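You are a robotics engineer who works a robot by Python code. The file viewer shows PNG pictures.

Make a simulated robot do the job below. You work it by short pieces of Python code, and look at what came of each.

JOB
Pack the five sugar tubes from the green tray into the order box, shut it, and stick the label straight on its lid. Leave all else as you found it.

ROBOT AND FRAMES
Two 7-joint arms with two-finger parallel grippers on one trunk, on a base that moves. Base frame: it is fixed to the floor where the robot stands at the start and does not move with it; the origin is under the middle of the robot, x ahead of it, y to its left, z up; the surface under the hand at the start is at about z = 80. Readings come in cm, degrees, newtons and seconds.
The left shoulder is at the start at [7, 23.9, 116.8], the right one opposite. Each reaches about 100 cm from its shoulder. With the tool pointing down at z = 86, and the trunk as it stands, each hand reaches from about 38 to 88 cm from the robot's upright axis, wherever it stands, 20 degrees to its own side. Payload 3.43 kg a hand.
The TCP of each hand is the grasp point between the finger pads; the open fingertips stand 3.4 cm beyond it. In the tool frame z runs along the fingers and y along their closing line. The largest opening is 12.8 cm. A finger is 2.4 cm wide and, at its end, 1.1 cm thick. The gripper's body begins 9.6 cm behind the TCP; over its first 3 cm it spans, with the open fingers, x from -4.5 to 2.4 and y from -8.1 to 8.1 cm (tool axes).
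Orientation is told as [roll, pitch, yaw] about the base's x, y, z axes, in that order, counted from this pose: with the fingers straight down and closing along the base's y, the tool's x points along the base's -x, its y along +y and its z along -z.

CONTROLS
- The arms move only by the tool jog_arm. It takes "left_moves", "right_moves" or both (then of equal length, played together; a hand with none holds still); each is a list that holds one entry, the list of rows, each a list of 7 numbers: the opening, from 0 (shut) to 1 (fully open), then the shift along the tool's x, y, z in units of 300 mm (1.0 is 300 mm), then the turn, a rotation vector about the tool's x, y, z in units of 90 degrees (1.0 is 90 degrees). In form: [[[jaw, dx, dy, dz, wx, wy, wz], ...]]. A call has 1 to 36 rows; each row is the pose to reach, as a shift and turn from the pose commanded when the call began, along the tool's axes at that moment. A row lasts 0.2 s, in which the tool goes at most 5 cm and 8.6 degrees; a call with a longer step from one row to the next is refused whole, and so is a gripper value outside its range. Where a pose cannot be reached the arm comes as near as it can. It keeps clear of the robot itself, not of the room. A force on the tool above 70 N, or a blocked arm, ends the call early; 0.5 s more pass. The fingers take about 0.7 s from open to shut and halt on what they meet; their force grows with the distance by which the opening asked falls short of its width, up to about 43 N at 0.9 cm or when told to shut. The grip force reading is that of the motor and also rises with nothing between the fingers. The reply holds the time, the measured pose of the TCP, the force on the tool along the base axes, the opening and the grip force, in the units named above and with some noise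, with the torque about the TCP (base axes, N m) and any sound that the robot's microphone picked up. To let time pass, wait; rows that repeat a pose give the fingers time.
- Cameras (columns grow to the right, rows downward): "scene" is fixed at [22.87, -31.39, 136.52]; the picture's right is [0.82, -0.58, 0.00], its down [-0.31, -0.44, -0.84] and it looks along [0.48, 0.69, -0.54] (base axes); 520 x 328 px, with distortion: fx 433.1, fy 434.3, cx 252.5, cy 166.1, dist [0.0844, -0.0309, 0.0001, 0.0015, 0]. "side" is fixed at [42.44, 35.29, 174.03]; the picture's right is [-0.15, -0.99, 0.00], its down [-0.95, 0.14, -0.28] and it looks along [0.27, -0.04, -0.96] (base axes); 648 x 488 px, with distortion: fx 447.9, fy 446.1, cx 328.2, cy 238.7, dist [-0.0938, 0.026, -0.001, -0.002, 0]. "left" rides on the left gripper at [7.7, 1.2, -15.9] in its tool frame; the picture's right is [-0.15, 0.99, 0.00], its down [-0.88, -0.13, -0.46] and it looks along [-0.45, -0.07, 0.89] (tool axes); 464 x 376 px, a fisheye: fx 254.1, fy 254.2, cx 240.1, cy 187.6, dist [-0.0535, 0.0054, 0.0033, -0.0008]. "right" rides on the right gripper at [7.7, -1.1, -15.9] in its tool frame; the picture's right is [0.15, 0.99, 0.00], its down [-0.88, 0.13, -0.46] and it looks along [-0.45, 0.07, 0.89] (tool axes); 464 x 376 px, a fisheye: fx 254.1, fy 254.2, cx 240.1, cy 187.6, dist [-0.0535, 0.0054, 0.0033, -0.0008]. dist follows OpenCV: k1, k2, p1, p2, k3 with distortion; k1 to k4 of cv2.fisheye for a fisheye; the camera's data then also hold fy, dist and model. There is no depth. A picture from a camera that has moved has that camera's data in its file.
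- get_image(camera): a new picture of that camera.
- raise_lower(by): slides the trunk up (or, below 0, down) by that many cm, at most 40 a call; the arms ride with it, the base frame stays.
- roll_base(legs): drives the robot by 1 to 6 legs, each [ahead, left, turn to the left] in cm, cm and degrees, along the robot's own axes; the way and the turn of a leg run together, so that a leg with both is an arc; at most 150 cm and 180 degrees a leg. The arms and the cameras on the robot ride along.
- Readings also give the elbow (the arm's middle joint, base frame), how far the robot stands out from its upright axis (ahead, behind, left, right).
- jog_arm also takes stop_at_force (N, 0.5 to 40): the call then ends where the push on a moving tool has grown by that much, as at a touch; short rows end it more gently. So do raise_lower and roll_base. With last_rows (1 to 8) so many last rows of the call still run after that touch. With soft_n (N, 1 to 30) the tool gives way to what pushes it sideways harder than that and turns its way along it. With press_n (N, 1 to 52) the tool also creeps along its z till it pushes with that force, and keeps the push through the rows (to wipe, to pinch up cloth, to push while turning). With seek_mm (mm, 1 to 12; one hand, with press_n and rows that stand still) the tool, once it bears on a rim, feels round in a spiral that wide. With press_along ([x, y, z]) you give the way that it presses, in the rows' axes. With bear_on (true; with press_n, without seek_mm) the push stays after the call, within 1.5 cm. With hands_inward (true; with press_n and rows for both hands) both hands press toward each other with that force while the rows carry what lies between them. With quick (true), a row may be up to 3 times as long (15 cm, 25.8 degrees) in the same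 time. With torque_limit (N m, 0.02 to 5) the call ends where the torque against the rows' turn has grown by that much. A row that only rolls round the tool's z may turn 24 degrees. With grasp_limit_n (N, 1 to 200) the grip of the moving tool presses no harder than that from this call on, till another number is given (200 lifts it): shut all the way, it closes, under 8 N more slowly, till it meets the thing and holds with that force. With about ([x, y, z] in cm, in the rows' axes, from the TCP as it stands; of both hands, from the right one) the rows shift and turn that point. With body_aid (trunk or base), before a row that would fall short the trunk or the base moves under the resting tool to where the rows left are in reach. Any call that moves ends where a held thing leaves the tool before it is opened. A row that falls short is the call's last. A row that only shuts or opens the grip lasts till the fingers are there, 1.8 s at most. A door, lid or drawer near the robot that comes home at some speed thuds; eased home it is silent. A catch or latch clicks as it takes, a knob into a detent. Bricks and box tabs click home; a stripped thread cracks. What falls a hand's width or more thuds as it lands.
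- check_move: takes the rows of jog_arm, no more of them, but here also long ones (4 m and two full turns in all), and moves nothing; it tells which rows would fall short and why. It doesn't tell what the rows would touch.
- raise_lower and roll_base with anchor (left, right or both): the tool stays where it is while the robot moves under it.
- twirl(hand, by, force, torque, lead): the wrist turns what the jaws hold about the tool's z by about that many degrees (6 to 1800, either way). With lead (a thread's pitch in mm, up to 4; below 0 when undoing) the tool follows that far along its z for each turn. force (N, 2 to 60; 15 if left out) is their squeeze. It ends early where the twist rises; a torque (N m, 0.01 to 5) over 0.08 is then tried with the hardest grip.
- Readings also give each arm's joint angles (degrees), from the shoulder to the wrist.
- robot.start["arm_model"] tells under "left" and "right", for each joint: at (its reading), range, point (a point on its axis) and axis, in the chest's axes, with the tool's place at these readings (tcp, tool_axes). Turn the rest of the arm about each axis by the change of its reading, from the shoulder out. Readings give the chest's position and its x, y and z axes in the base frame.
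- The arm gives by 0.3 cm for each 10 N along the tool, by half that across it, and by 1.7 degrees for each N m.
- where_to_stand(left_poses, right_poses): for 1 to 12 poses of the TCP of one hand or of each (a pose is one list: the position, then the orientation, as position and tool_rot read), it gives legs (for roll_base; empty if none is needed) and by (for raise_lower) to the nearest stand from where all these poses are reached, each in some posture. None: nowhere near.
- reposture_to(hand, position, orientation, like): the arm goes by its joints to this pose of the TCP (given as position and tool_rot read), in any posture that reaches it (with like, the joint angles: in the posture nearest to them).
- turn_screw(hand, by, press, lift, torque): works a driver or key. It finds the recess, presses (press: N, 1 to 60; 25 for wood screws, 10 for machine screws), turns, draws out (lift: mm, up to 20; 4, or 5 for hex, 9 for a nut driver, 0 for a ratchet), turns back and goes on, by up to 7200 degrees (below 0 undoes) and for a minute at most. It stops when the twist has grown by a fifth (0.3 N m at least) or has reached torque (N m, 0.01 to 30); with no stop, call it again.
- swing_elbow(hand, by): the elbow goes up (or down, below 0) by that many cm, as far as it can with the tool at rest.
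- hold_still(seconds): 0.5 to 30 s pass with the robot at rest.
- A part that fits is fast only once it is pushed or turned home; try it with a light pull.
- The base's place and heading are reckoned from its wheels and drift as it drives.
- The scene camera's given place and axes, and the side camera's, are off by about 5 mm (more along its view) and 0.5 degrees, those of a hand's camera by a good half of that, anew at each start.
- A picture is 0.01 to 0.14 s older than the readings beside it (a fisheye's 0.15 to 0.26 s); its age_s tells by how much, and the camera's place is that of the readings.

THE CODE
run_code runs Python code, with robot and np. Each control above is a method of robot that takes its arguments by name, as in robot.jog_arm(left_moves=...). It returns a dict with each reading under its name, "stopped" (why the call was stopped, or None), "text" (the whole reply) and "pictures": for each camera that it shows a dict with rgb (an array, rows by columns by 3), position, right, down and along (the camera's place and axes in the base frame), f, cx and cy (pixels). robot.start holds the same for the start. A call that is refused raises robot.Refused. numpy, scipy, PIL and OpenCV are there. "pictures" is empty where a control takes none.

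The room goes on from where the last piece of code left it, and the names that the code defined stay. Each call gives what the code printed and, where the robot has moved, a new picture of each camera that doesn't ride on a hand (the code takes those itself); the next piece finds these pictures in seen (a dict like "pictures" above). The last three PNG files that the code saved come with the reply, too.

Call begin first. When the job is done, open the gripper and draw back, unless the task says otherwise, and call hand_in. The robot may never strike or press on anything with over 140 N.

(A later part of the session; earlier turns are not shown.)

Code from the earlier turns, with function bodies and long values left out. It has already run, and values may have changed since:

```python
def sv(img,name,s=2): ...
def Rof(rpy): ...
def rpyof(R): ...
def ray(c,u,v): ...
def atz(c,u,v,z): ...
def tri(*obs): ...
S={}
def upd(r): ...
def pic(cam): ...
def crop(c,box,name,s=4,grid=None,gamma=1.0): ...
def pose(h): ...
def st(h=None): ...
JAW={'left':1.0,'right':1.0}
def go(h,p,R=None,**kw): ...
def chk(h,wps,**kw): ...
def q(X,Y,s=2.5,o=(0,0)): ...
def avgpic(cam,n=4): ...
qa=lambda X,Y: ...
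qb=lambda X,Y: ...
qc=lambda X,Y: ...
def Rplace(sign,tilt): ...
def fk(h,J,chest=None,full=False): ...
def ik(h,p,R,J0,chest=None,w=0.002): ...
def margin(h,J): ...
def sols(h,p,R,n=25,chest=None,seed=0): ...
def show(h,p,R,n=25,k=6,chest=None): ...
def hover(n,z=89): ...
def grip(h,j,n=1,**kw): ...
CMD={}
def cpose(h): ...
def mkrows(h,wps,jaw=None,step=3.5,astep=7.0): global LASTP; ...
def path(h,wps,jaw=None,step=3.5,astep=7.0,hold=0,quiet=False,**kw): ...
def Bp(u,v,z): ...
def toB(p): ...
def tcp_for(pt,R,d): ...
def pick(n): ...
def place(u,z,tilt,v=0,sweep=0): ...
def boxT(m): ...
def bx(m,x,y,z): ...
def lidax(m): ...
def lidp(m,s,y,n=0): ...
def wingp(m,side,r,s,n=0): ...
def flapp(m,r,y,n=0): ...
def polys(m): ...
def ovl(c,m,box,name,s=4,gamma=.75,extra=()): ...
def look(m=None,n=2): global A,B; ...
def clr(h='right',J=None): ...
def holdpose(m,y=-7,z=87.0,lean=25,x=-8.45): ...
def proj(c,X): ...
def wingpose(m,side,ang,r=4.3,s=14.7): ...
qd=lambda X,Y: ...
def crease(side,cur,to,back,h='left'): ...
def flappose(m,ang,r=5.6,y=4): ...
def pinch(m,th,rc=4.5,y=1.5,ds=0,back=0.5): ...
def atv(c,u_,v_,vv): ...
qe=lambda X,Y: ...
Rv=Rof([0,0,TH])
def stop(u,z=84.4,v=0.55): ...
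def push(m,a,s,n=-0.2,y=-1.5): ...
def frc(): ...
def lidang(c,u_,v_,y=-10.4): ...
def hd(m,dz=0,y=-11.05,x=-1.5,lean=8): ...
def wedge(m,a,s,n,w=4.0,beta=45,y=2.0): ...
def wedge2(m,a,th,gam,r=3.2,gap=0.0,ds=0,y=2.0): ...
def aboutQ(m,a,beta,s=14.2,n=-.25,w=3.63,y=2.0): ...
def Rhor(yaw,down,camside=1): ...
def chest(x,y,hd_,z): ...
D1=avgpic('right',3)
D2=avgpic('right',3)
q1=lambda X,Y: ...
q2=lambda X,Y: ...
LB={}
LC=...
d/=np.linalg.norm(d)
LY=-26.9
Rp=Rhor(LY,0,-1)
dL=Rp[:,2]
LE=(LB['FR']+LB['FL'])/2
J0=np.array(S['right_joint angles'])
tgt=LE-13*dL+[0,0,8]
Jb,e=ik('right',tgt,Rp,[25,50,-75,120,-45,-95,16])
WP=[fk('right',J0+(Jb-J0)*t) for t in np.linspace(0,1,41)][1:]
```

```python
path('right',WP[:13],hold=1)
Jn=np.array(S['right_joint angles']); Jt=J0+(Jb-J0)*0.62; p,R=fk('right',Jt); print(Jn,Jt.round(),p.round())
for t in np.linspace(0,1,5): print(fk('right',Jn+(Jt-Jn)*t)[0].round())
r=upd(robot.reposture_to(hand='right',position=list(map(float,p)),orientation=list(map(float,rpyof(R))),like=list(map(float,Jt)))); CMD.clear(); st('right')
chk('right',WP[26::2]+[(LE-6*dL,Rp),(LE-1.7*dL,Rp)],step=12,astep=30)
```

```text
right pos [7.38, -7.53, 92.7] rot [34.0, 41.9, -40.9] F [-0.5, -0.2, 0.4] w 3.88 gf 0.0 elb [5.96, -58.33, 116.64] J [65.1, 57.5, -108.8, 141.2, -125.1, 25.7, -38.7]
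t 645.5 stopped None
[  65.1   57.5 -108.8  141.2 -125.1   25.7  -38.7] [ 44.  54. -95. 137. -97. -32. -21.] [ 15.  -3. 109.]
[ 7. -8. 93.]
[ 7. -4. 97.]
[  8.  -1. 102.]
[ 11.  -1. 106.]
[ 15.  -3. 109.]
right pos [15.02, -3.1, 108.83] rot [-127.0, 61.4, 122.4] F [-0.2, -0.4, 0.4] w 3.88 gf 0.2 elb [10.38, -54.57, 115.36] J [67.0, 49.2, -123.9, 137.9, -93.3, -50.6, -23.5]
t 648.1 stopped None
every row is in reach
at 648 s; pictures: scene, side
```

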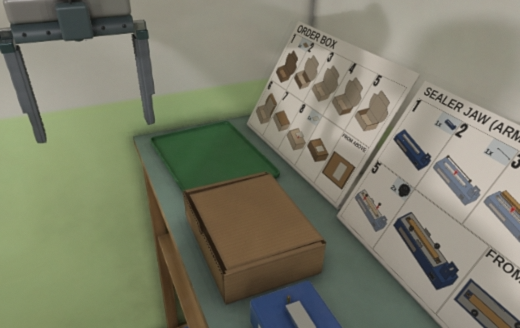

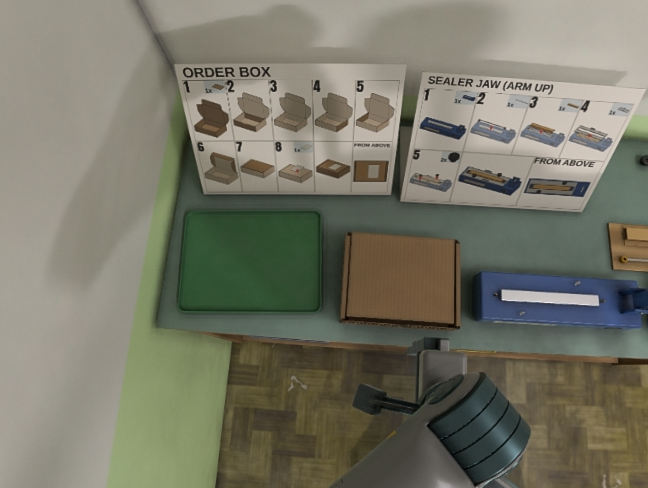

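```python
import inspect
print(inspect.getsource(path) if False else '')
st()
print(len(WP))
for w in WP[24:]:
    print(np.round(w[0],1), np.round(rpyof(w[1]),1) if np.array(w[1]).shape==(3,3) else w[1])
print(LE,dL,LY,LB)
print(CMD)
```

```text
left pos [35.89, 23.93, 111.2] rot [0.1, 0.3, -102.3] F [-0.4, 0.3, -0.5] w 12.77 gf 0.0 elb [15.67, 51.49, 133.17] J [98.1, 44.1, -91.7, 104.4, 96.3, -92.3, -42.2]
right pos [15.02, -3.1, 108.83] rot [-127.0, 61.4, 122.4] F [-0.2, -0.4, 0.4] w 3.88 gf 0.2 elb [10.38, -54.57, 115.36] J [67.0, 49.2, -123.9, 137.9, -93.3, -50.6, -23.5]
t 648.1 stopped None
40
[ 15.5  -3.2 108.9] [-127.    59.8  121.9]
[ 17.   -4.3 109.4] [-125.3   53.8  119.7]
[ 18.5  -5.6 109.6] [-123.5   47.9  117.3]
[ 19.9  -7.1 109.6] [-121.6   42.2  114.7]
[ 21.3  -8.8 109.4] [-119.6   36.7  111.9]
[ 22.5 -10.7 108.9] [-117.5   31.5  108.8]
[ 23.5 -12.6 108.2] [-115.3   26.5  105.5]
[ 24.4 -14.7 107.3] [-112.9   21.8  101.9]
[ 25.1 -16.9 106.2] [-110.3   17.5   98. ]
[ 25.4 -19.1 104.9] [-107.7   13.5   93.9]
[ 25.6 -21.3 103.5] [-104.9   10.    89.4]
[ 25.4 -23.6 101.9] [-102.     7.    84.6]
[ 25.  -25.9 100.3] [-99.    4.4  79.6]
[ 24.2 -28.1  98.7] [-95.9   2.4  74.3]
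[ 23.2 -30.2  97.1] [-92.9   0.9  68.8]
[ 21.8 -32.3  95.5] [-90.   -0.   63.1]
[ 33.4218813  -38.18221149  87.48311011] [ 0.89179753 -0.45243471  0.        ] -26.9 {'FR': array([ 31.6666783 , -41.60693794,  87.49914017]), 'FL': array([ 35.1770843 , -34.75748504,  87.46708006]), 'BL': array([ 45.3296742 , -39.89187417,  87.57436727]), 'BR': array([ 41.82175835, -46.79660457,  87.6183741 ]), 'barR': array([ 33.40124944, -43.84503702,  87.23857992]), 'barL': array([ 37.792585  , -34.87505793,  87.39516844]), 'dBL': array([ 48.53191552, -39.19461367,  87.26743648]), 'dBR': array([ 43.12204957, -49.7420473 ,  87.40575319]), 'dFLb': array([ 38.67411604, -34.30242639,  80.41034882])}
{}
at 648 s; pictures: none, as the robot has not moved
```

```python
print(chk('right',WP[26::2]+[WP[-1]]))
r=path('right',WP[26:])
st()
c=pic('right'); sv(c['rgb'] if isinstance(c,dict) else c,'r.png') if False else None
```

```text
every row is in reach
None
right pos [21.86, -31.95, 95.27] rot [-89.6, -0.3, 63.5] F [0.1, 0.2, 0.2] w 3.88 gf 0.0 elb [-8.43, -53.86, 98.86] J [14.0, 48.5, -73.3, 133.1, -63.3, -103.9, 1.4]
t 652.3 stopped None
left pos [35.89, 23.92, 111.2] rot [0.1, 0.2, -102.3] F [-0.5, 0.2, -0.4] w 12.77 gf 0.2 elb [15.67, 51.49, 133.17] J [98.1, 44.0, -91.6, 104.2, 96.3, -92.4, -42.3]
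right pos [21.86, -31.95, 95.27] rot [-89.6, -0.3, 63.5] F [0.1, 0.2, 0.2] w 3.88 gf 0.0 elb [-8.43, -53.86, 98.86] J [14.0, 48.5, -73.3, 133.1, -63.3, -103.9, 1.4]
t 652.3 stopped None
at 652 s; pictures: scene, side
```

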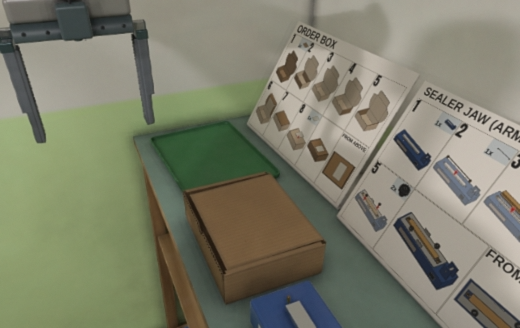

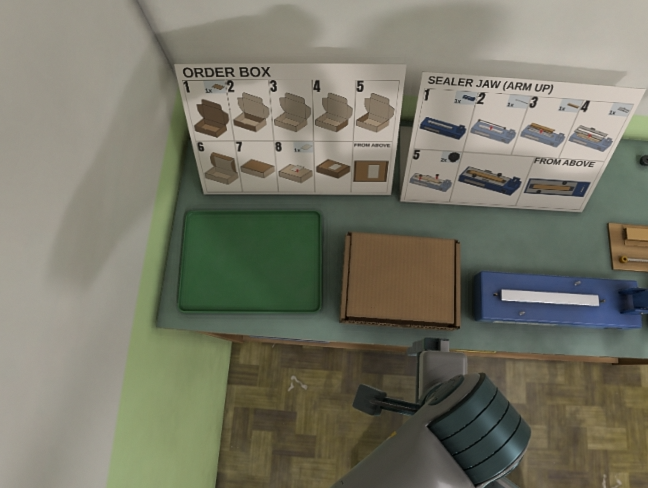

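```python
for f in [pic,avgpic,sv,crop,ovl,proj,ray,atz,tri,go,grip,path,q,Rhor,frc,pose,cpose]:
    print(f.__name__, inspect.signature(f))
c=pic('right')
print(type(c), c.keys())
from PIL import Image, ImageDraw
def mark(c,pts,name,box=None,scale=2,gamma=1.0,lines=()):
    im=c['rgb'].astype(float)
    im=(255*(np.clip(im,0,255)/255)**gamma).astype(np.uint8)
    if box is None: box=(0,0,im.shape[1],im.shape[0])
    I=Image.fromarray(im).crop(box).resize(((box[2]-box[0])*scale,(box[3]-box[1])*scale),Image.BICUBIC)
    d=ImageDraw.Draw(I)
    def tp(p):
        u=np.array(proj(c,np.array(p,float))).ravel()
        return ((u[0]+0.5-box[0])*scale,(u[1]+0.5-box[1])*scale)
    for p in pts:
        x,y=tp(p); d.ellipse([x-2,y-2,x+2,y+2],outline=(255,0,0))
    for a,b in lines:
        a=np.array(a,float);b=np.array(b,float)
        d.line([tp(a+(b-a)*t) for t in np.linspace(0,1,9)],fill=(0,255,255),width=1)
    I.save(name)
mark(c,list(LB.values()),'r.png')
```

```text
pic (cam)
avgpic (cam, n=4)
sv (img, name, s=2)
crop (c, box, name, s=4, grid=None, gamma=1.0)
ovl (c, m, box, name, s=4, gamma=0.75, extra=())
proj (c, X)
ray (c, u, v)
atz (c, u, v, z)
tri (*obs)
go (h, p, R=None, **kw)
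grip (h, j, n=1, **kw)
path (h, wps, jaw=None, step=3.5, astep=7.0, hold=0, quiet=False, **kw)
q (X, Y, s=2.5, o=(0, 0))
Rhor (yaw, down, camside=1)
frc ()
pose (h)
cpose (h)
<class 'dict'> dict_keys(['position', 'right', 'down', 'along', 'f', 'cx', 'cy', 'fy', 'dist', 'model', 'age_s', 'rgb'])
at 652 s; pictures: r.png
```

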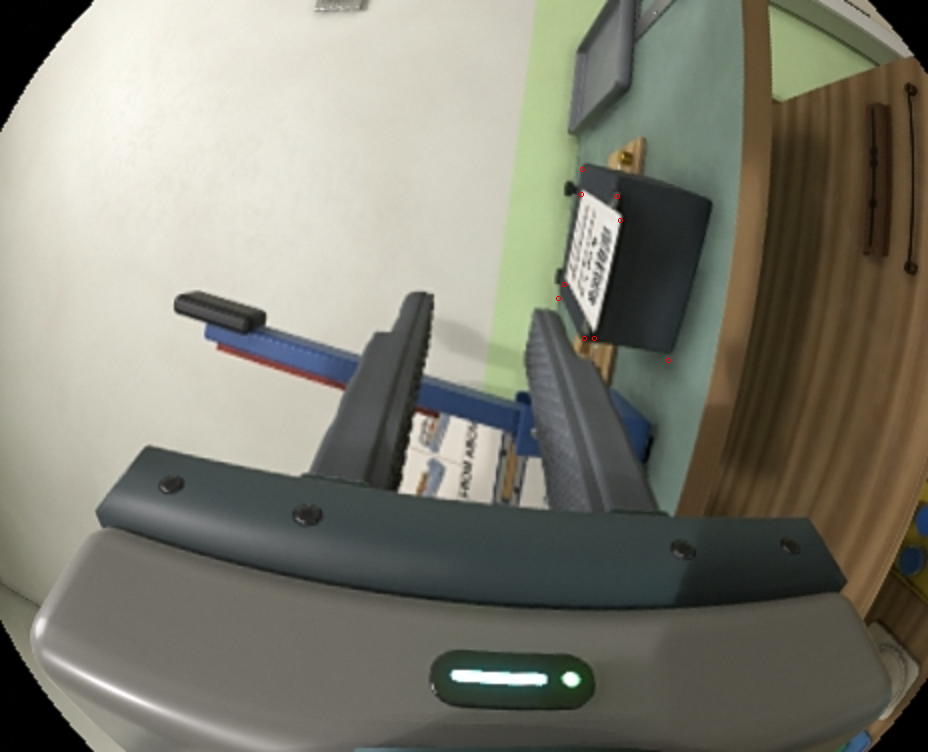

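```python
Rp=Rhor(LY,0,-1)
cA=avgpic('right',3)
r=path('right',[(LE-10*dL+np.array([0,0,3.0]),Rp),(LE-8*dL,Rp)],hold=2)
cB=avgpic('right',4)
mark(cB,list(LB.values()),'r.png')
mark(cB,list(LB.values()),'r2.png',box=(180,40,340,220),scale=5,gamma=0.6)
mark(cA,list(LB.values()),'r3.png',box=(240,60,380,200),scale=6,gamma=0.6)
```

```text
right pos [26.47, -34.33, 87.42] rot [-89.8, -0.1, 63.2] F [-0.5, -0.3, -0.3] w 3.88 gf 0.0 elb [-8.86, -52.64, 97.79] J [11.8, 46.1, -68.1, 116.4, -61.5, -93.6, 12.8]
t 654.5 stopped None
at 654 s; pictures: scene, side, r.png, r2.png, r3.png
```

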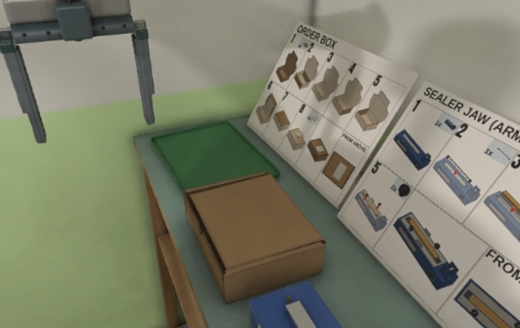

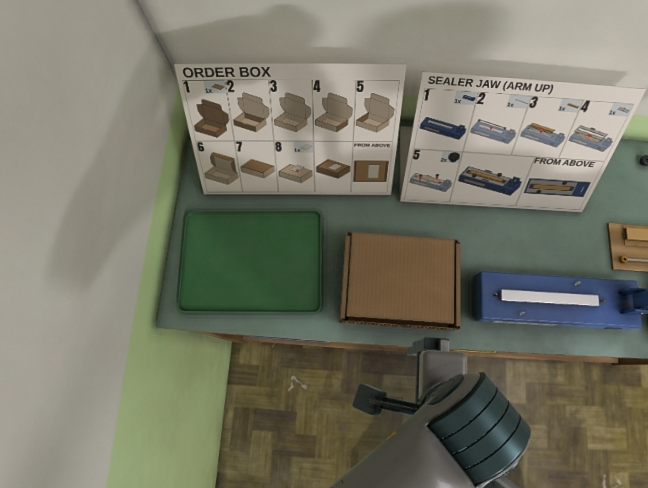

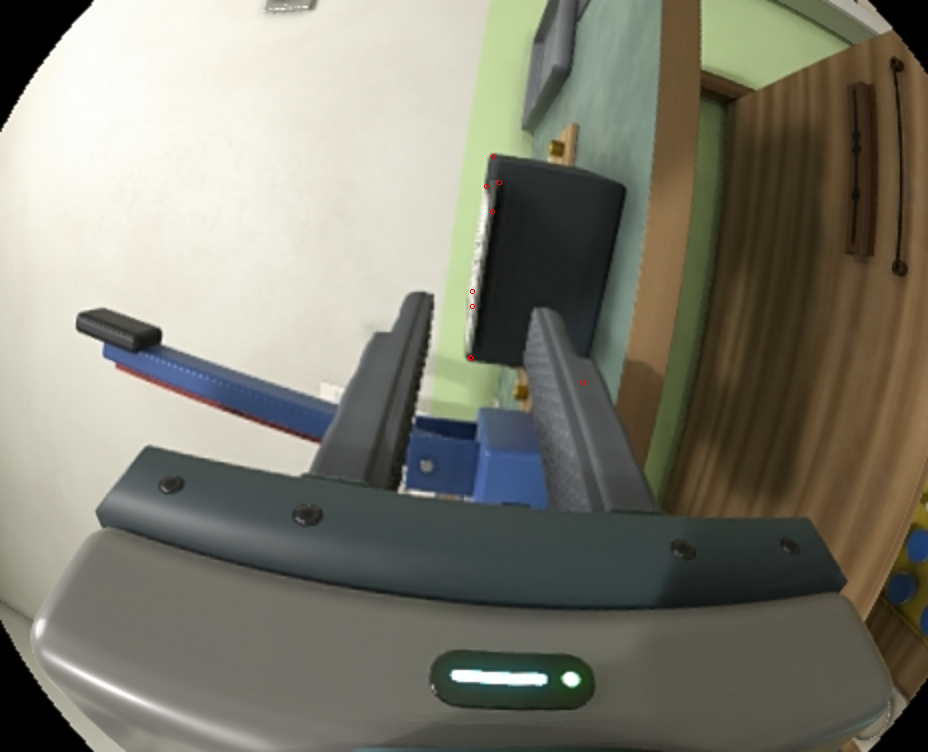

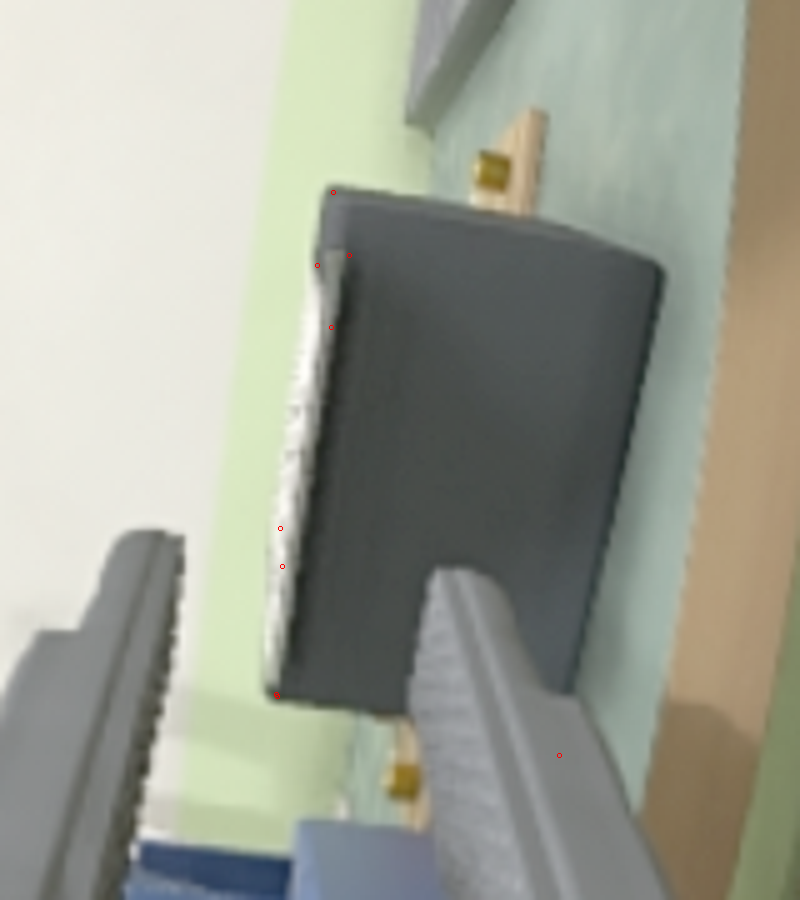

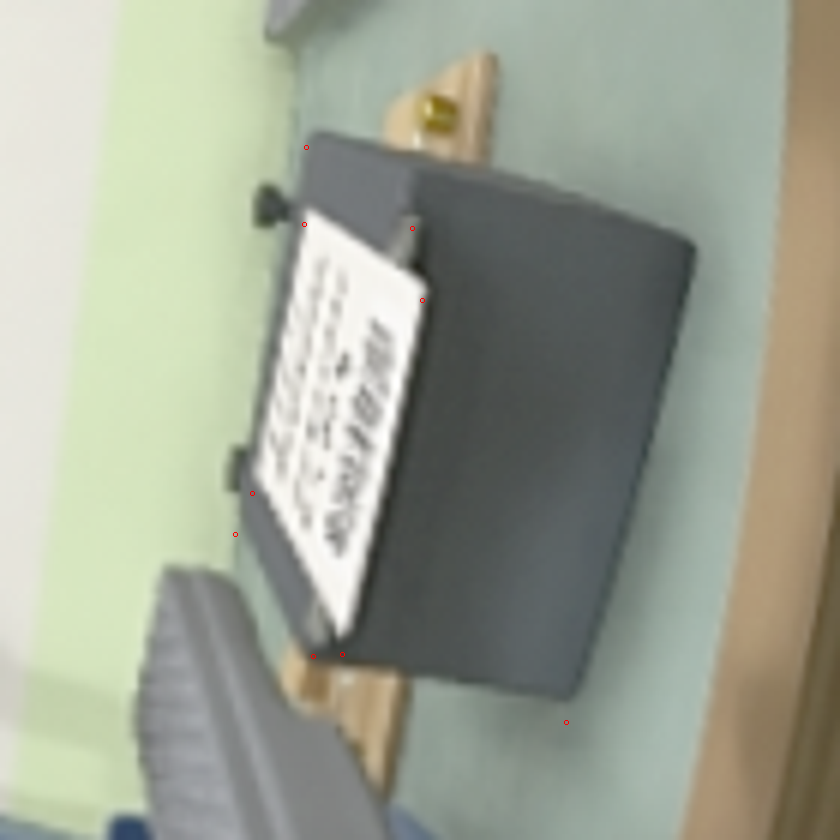

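```python
def qq(X,Y,s,o): return (o[0]+X/s-0.5,o[1]+Y/s-0.5)
nL=np.array([-dL[1],dL[0],0])
def toL(p): 
    d=np.array(p)-LE; return np.round([d@dL,d@nL,p[2]],2)
obsA={'FR':(428,290),'FL':(342,638),'BR':(308,210),'BL':(253,476),'dBR':(312,131),'barR':(412,217),'dFLb':(572,700),'dFRb':(697,246)}
for k,(X,Y) in obsA.items():
    u,v=qq(X,Y,6,(240,60))
    z=80.0 if k.endswith('b') else 87.5
    print(k,toL(atz(cA,u,v,z)), toL(LB[k]) if k in LB else '')
obsB={'FL':(278,694),'dBR':(328,186),'barR':(338,250),'dFRb':(666,268)}
for k,(X,Y) in obsB.items():
    u,v=qq(X,Y,5,(180,40)); ua,va=qq(*obsA[k],6,(240,60))
    t=tri((cA,ua,va),(cB,u,v))
    print(k,t, toL(t[0] if isinstance(t,tuple) else t))
print(toL(cB['position']),toL(pose('right')[0]))
```

```text
FR [-0.24 -4.12 87.5 ] [-2.00e-02 -3.85e+00  8.75e+01]
FL [ 0.22  3.56 87.5 ] [2.000e-02 3.850e+00 8.747e+01]
BR [11.81 -4.28 87.5 ] [11.39 -3.88 87.62]
BL [12.16  3.57 87.5 ] [11.39  3.86 87.57]
dBR [13.14 -6.45 87.5 ] [13.88 -5.92 87.41]
barR [ 1.87 -5.35 87.5 ] [ 2.54 -5.06 87.24]
dFLb [ 3.81  5.58 80.  ] [ 2.93  5.84 80.41]
dFRb [ 3.6  -6.25 80.  ] 
FL (array([ 34.98760364, -34.93668318,  87.52504282]), [0.15, 0.15]) [-7.000e-02  3.600e+00  8.753e+01]
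dBR (array([ 41.69569617, -49.44211046,  87.63220015]), [0.16, 0.16]) [12.47 -6.3  87.63]
barR (array([ 32.57384208, -43.67204853,  87.53409274]), [0.07, 0.07]) [ 1.73 -5.28 87.53]
dFRb (array([ 32.37098855, -44.59167884,  80.81788337]), [0.12, 0.12]) [ 1.96 -6.19 80.82]
[-23.67  -7.3   88.6 ] [-7.94  0.29 87.42]
at 654 s; pictures: none, as the robot has not moved
```

```python
def Lp(d,l,z): 
    p=LE+d*dL+l*nL; p=p.copy(); p[2]=z; return p
print(np.round(cpose('right')[0],2), toL(cpose('right')[0]))
r=path('right',[(Lp(-3.6,-0.5,87.55),Rp)],jaw=0.2,step=1.5,hold=2,stop_at_force=3)
print(toL(pose('right')[0]))
cC=avgpic('right',4)
pts=[Lp(0,-4.12,87.5),Lp(0,3.58,87.5),Lp(1.75,-5.28,87.5),Lp(12.47,-6.3,87.6),Lp(2.0,-6.2,80.8)]
mark(cC,pts,'r2.png',box=(180,30,340,220),scale=5,gamma=0.6)
```

```text
[ 26.33 -34.5   87.47] [-7.990e+00  7.000e-02  8.747e+01]
right pos [30.15, -36.68, 87.48] rot [-89.7, -0.1, 63.2] F [-0.4, 0.3, -0.1] w 2.54 gf 0.0 elb [-7.43, -53.24, 98.55] J [14.3, 47.4, -65.6, 112.8, -57.7, -88.9, 14.8]
t 656.8 stopped None
[-3.6  -0.14 87.48]
at 657 s; pictures: scene, side, r2.png
```

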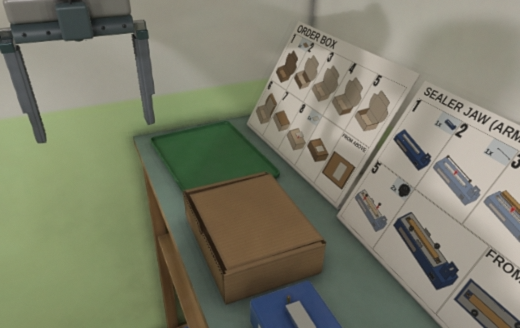

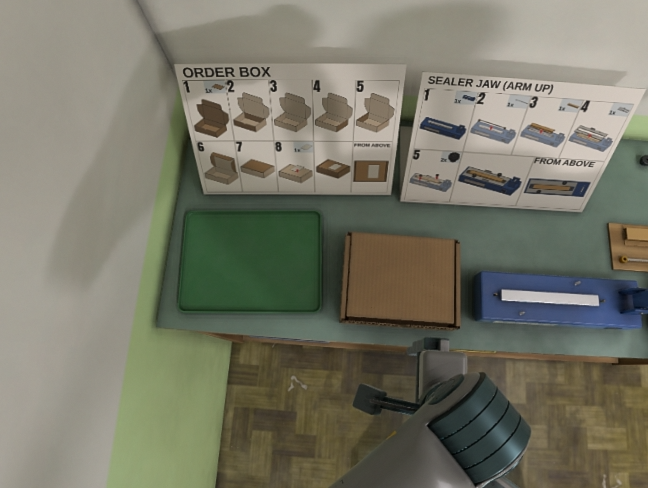

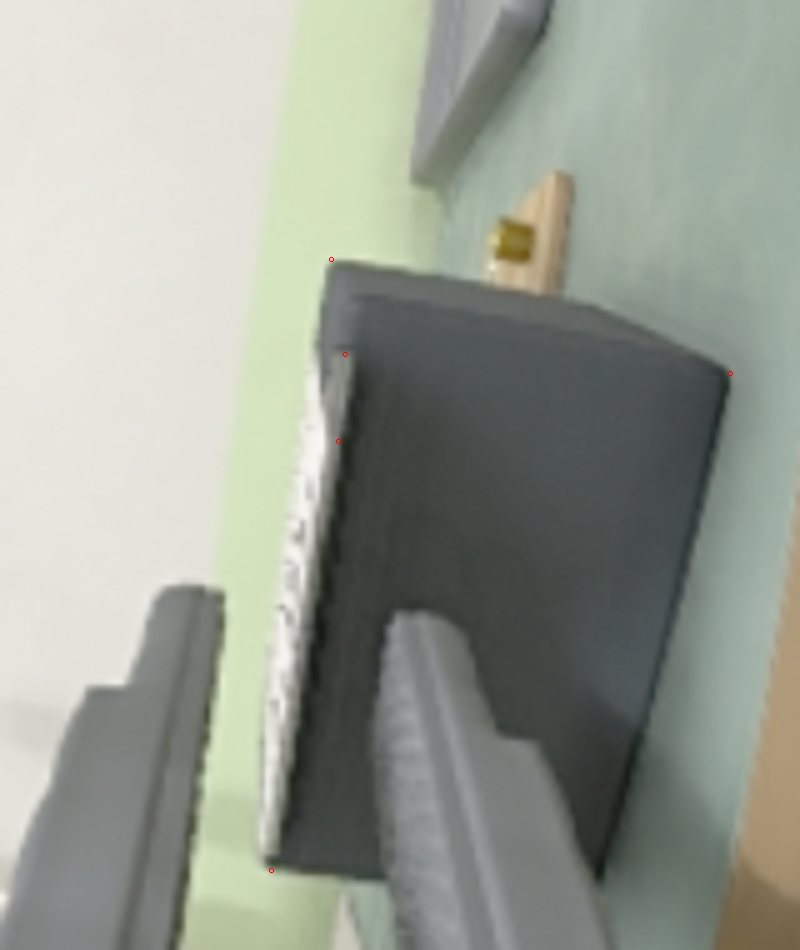

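```python
r=path('right',[(Lp(-1.8,-0.55,87.55),Rp)],jaw=0.2,step=0.5,hold=2,stop_at_force=2)
print(toL(pose('right')[0]))
cD=avgpic('right',4)
mark(cD,pts,'r2.png',box=(180,30,340,220),scale=5,gamma=0.6)
```

```text
right pos [31.86, -37.85, 87.51] rot [-89.7, 0.0, 63.2] F [0.3, -1.0, 0.3] w 2.54 gf 0.0 elb [-6.85, -53.59, 99.05] J [15.4, 47.9, -64.6, 111.2, -56.2, -86.8, 15.5]
t 658.3 stopped None
[-1.54 -0.41 87.51]
at 658 s; pictures: scene, side, r2.png
```

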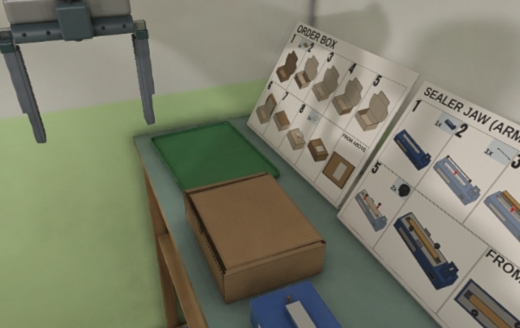

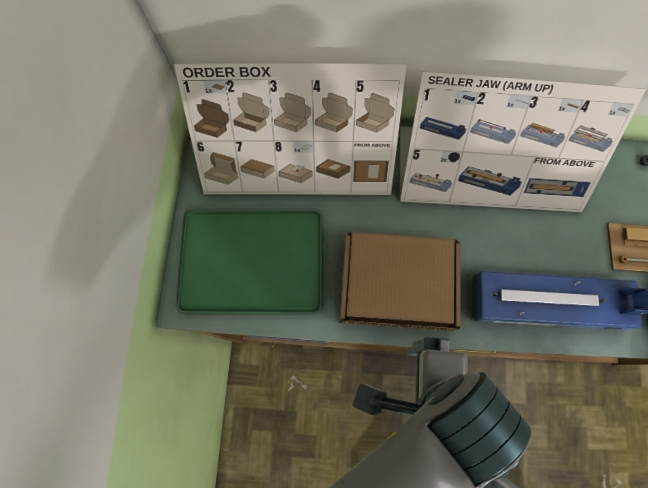

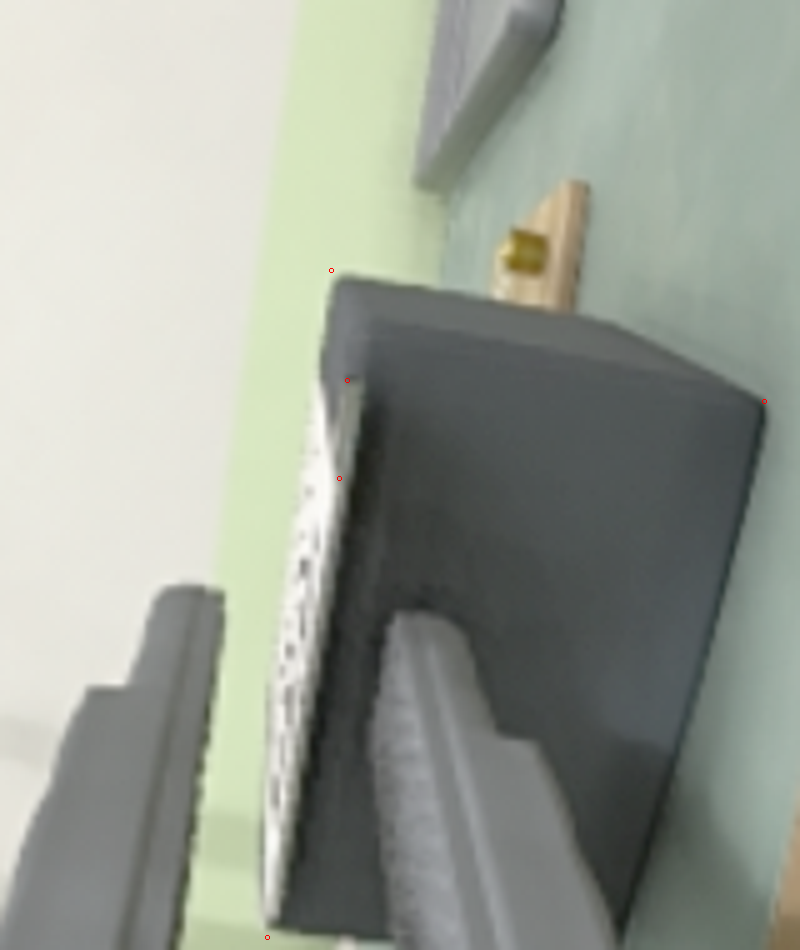

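```python
r=path('right',[(Lp(-2.05,-0.5,87.5),Rp)],jaw=0.2,step=0.5,hold=2)
print(toL(pose('right')[0]))
r=path('right',[(Lp(-2.05,-0.5,87.5),Rp,0.1)],step=0.5,hold=2)
print(toL(pose('right')[0]))
cE=avgpic('right',3)
r=grip('right',0.0,n=4,grasp_limit_n=25)
print(toL(pose('right')[0]))
cF=avgpic('right',3)
mark(cE,pts,'r.png',box=(180,30,340,220),scale=5,gamma=0.6)
mark(cF,pts,'r2.png',box=(180,30,340,220),scale=5,gamma=0.6)
```

```text
right pos [31.6, -37.8, 87.47] rot [-90.2, -0.1, 63.2] F [0.2, 0.4, -0.1] w 2.54 gf 0.1 elb [-7.28, -53.52, 99.06] J [15.1, 47.7, -64.8, 111.1, -57.1, -87.1, 15.6]
t 659.0 stopped None
[-1.8  -0.48 87.47]
right pos [31.46, -37.59, 87.42] rot [-90.0, -0.1, 63.2] F [0.3, 0.6, -0.1] w 1.36 gf 0.1 elb [-7.28, -53.52, 99.06] J [15.0, 47.8, -64.8, 111.3, -57.1, -87.2, 15.5]
t 659.7 stopped None
[-2.02 -0.36 87.42]
right pos [31.45, -37.55, 87.57] rot [-90.2, 0.0, 63.1] F [-2.2, -1.1, 2.7] w 0.0 gf 39.1 elb [-7.28, -53.52, 99.06] J [15.0, 47.7, -64.7, 111.2, -57.1, -87.3, 15.4]
t 661.1 stopped None
[-2.04 -0.33 87.57]
at 661 s; pictures: scene, side, r.png, r2.png
```

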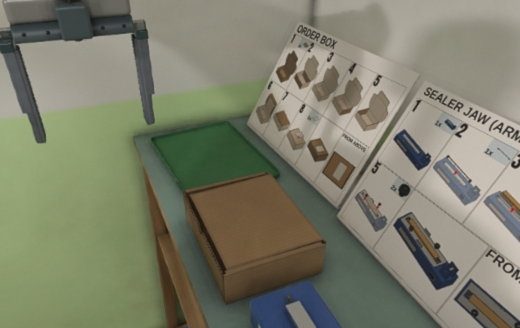

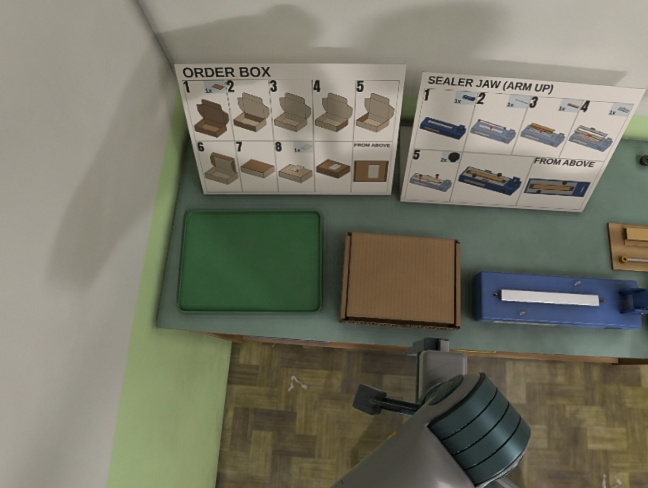

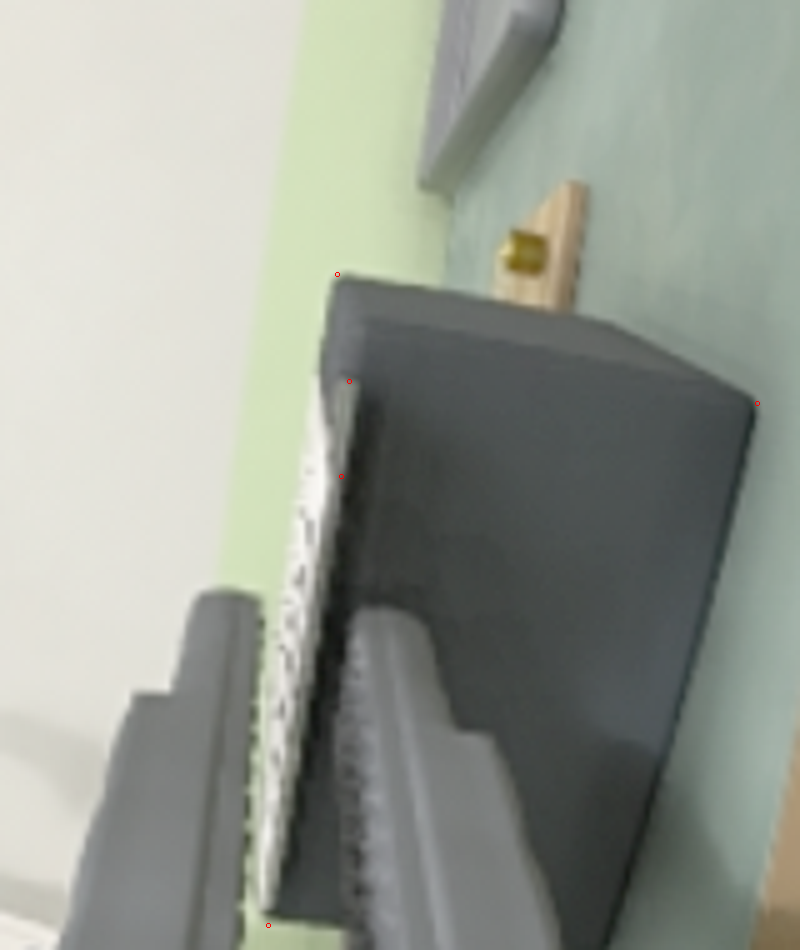

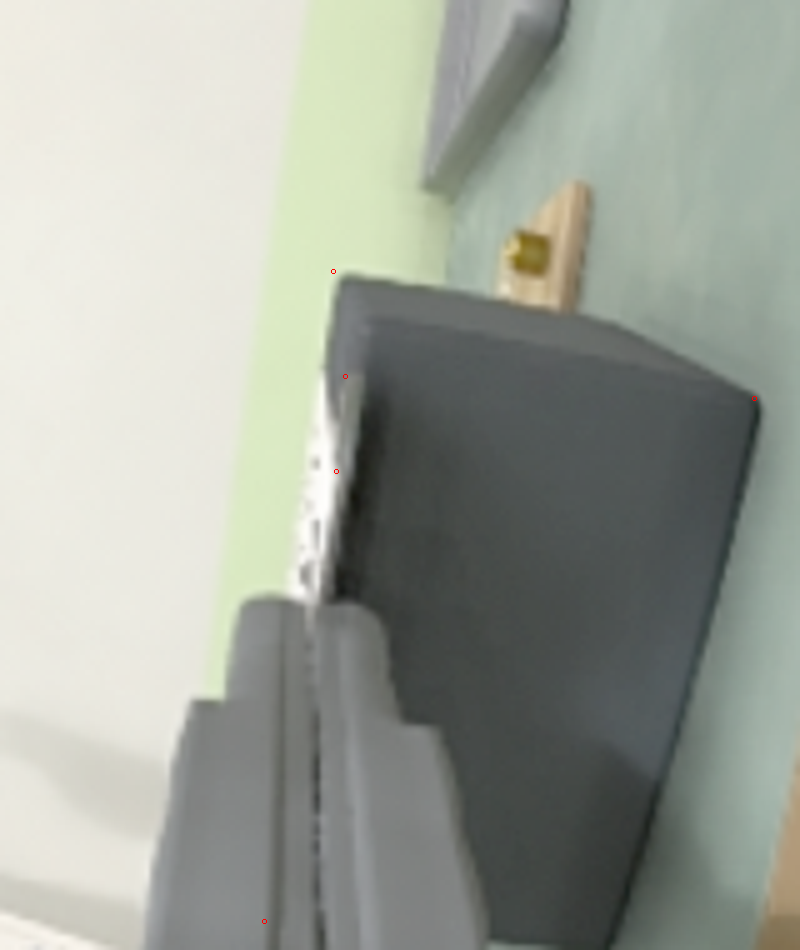

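```python
def peel(s,th,l=-0.5,d0=2.0,z0=87.56,free=4.05):
    # peel front at depth d0+s ; TCP lies (free+s) back along the lifted strip
    t=np.radians(th)
    return (Lp(d0+s-(free+s)*np.cos(t),l,z0+(free+s)*np.sin(t)), Rhor(LY,th,-1))
print(toL(peel(0,0)[0]),toL(peel(0,10)[0]),rpyof(peel(0,10)[1]), peel(0,10)[1][:,2])
print(chk('right',[peel(0,10),peel(0,25),peel(5,25),peel(10,25),(Lp(-2,-0.5,100),Rhor(LY,25,-1))]))
r=path('right',[peel(0,0)],step=0.3,astep=2,hold=3)
r=path('right',[peel(0,10)],step=0.3,astep=2,hold=3,stop_at_force=6)
cF=avgpic('right',2)
mark(cF,pts,'r2.png',box=(150,30,340,220),scale=5,gamma=0.6)
```

```text
[-2.05 -0.5  87.56] [-1.99 -0.5  88.26] [-80.    0.   63.1] [ 0.87824912 -0.44556121 -0.17364818]
every row is in reach
None
right pos [31.45, -37.57, 87.58] rot [-90.0, 0.0, 63.1] F [-0.7, 1.5, 0.5] w 0.0 gf 38.8 elb [-7.28, -53.58, 99.33] J [15.0, 47.8, -64.7, 111.5, -56.9, -87.2, 15.3]
t 662.0 stopped None
right pos [31.58, -37.79, 88.5] rot [-81.3, 0.0, 63.3] F [-1.0, 0.2, 5.7] w 0.03 gf 43.0 elb [-6.76, -55.31, 100.96] J [16.9, 50.6, -63.6, 118.3, -44.9, -87.2, 10.2]
t 663.8 stopped None
at 664 s; pictures: scene, side, r2.png
```

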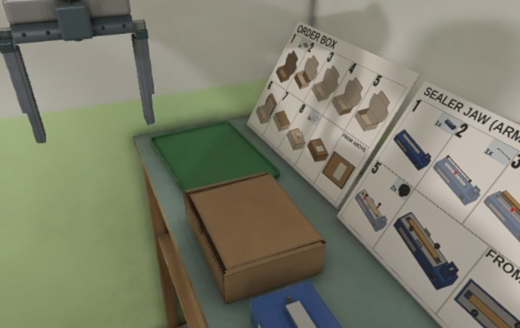

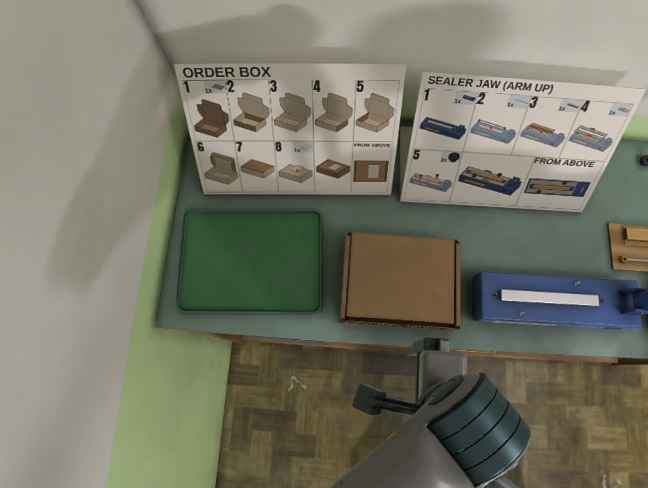

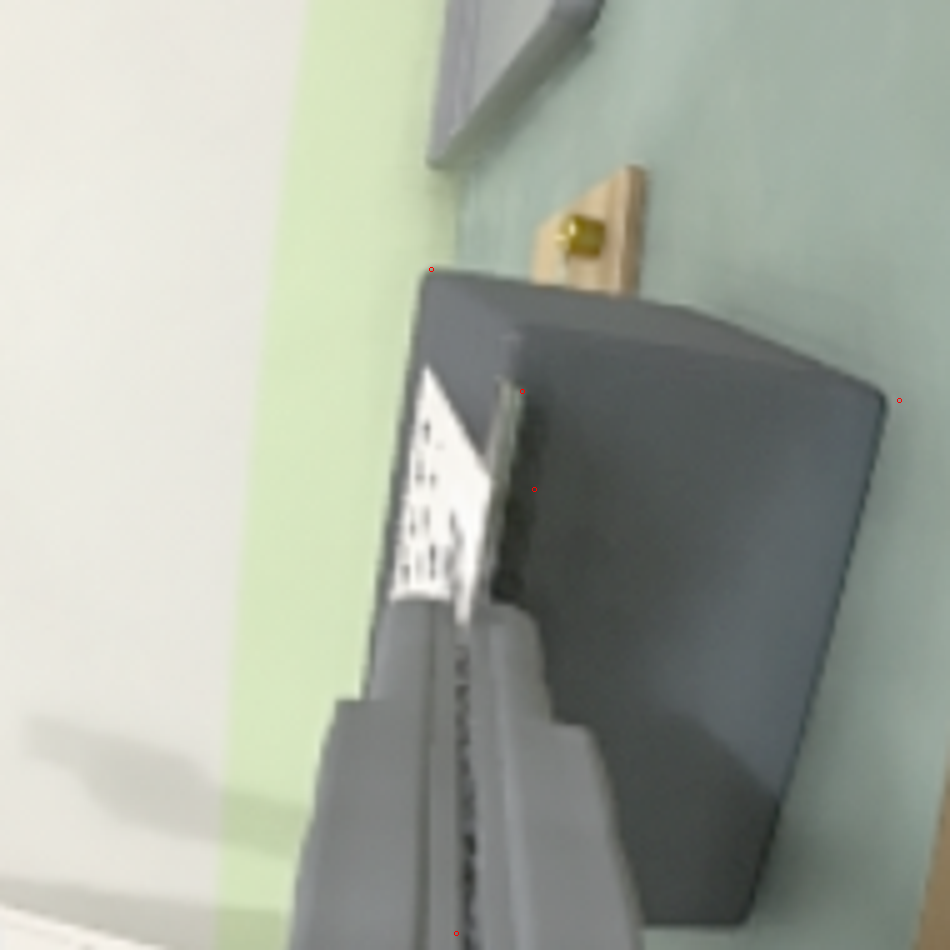

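```python
for s in [1.5,3,4.5]:
    r=path('right',[peel(s,10)],step=0.2,astep=2,hold=3,stop_at_force=8)
    print(s,toL(pose('right')[0]))
    if r['stopped']: break
cF=avgpic('right',2)
mark(cF,pts,'r2.png',box=(150,30,340,220),scale=5,gamma=0.6)
```

```text
right pos [31.51, -37.78, 88.59] rot [-80.9, -0.2, 63.3] F [0.2, 0.4, 5.4] w 0.02 gf 42.9 elb [-6.8, -55.17, 101.12] J [16.9, 50.8, -63.4, 118.7, -44.5, -87.2, 10.2]
t 665.0 stopped None
1.5 [-1.89 -0.51 88.59]
right pos [31.52, -37.79, 88.73] rot [-80.9, -0.2, 63.2] F [0.4, 0.3, 4.8] w 0.0 gf 41.8 elb [-6.64, -55.37, 101.1] J [17.0, 50.8, -63.2, 119.0, -44.2, -87.4, 9.8]
t 666.2 stopped None
3 [-1.87 -0.51 88.73]
right pos [31.59, -37.74, 89.1] rot [-80.4, 0.0, 63.2] F [0.2, 0.8, 4.7] w 0.0 gf 40.8 elb [-6.71, -55.48, 101.1] J [17.1, 51.1, -63.1, 119.7, -43.4, -87.5, 9.1]
t 667.4 stopped None
4.5 [-1.83 -0.43 89.1 ]
at 667 s; pictures: scene, side, r2.png
```

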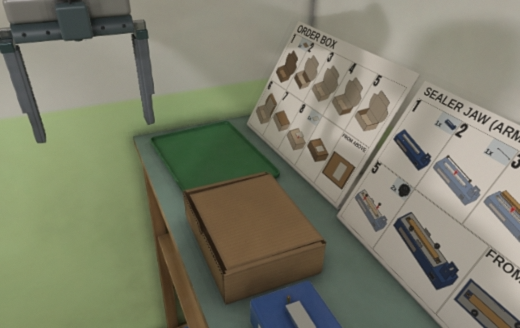

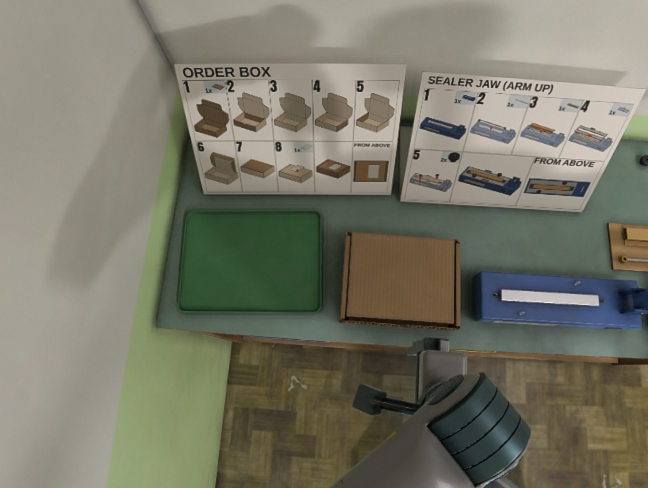

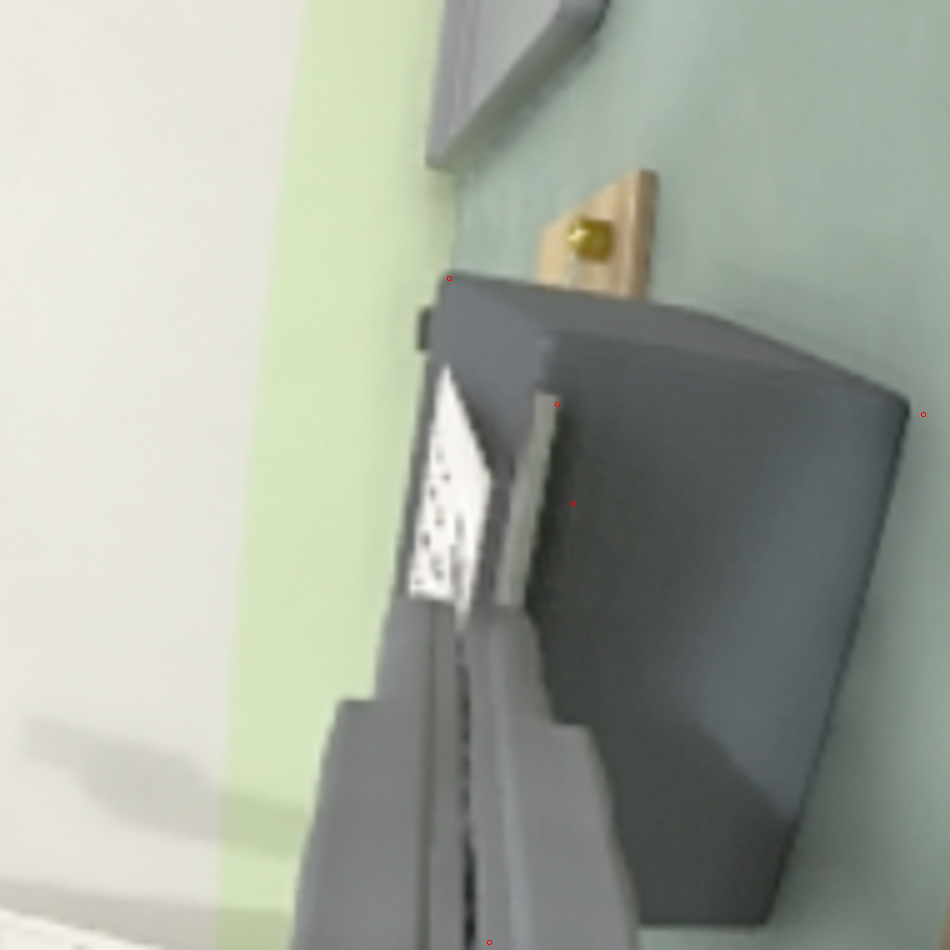

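```python
r=path('right',[(Lp(-2.0,-0.5,89.2),Rhor(LY,3,-1))],step=0.3,astep=1.5,hold=3,stop_at_force=8)
print(toL(pose('right')[0]))
r=path('right',[(Lp(-2.0,-0.5,91.0),Rhor(LY,0,-1))],step=0.3,astep=1.5,hold=3,stop_at_force=5)
print(toL(pose('right')[0]))
cF=avgpic('right',3)
mark(cF,pts,'r2.png',box=(150,30,340,220),scale=5,gamma=0.6)
```

```text
right pos [31.3, -37.68, 88.94] rot [-86.2, 0.1, 63.1] F [-0.1, 0.7, -0.1] w 0.0 gf 39.6 elb [-6.95, -54.68, 100.23] J [16.1, 49.7, -64.1, 116.5, -51.1, -88.0, 11.7]
t 669.2 stopped None
[-2.12 -0.51 88.94]
right pos [31.43, -37.58, 90.8] rot [-89.5, -0.1, 63.0] F [0.1, 0.3, 0.4] w 0.0 gf 39.8 elb [-6.95, -54.68, 100.23] J [16.1, 49.7, -63.8, 117.2, -54.1, -88.9, 11.2]
t 671.4 stopped None
[-2.05 -0.36 90.8 ]
at 671 s; pictures: scene, side, r2.png
```

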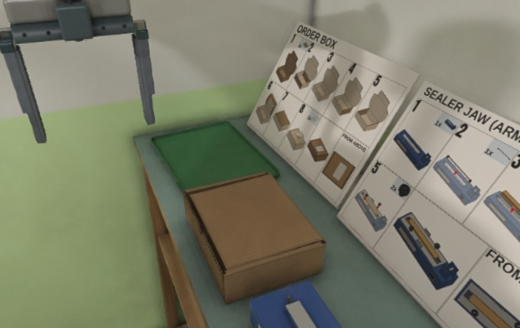

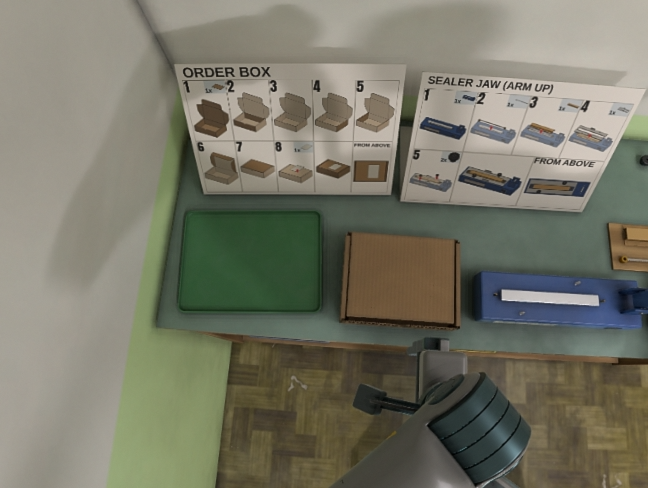

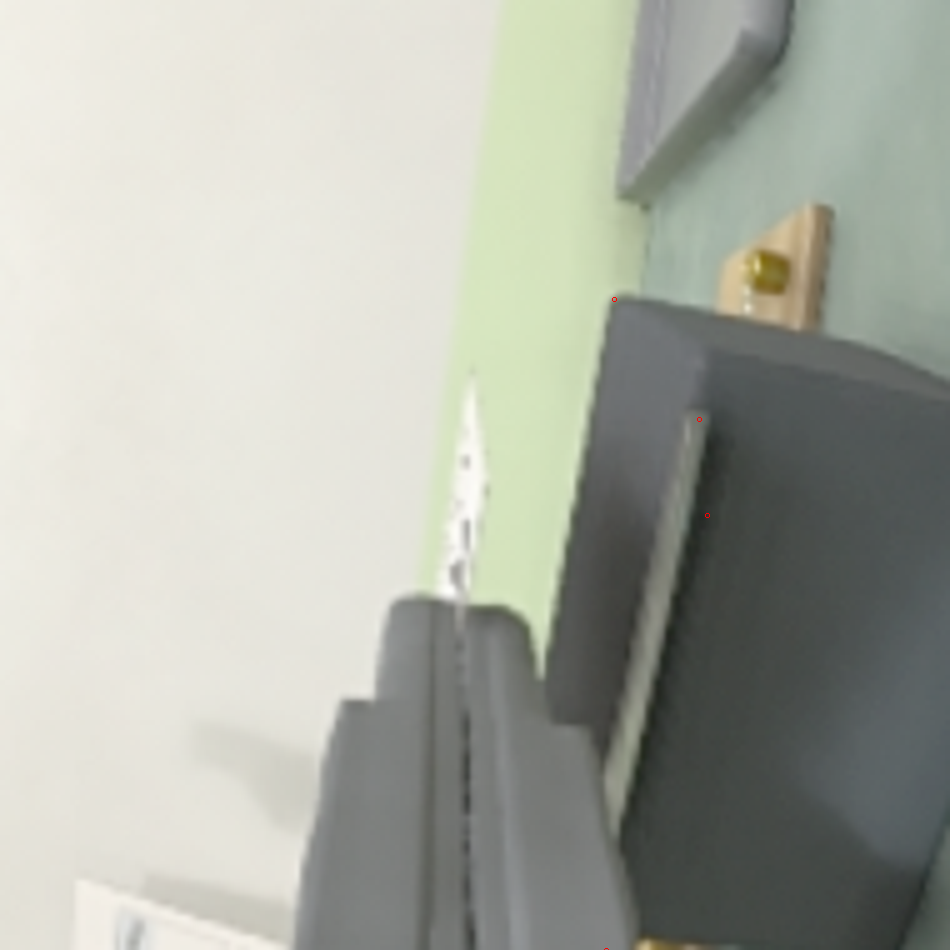

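```python
r=path('right',[(Lp(-3,-0.5,95),Rp),(Lp(-13,-0.5,97),Rp)],step=2,hold=2)
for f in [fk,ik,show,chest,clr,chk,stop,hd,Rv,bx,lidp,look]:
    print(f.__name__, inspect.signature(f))
print([k for k in S.keys()])
print([ (j['range']) for j in robot.start['arm_model']['right']['joints']] if 'joints' in robot.start['arm_model']['right'] else robot.start['arm_model']['right'])
cF=avgpic('right',2)
mark(cF,pts,'r2.png',scale=2,gamma=0.8)
```

```text
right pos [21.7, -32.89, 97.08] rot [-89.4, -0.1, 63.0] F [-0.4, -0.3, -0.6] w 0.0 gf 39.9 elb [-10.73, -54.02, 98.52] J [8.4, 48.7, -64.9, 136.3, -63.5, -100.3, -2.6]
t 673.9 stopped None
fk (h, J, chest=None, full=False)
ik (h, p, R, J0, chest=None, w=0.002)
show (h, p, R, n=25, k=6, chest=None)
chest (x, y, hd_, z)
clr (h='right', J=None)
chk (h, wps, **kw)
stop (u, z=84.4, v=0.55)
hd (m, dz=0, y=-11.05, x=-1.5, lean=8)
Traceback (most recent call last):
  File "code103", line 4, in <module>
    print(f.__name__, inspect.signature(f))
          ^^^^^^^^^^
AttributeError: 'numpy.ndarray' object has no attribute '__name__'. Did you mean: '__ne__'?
at 674 s; pictures: scene, side
```

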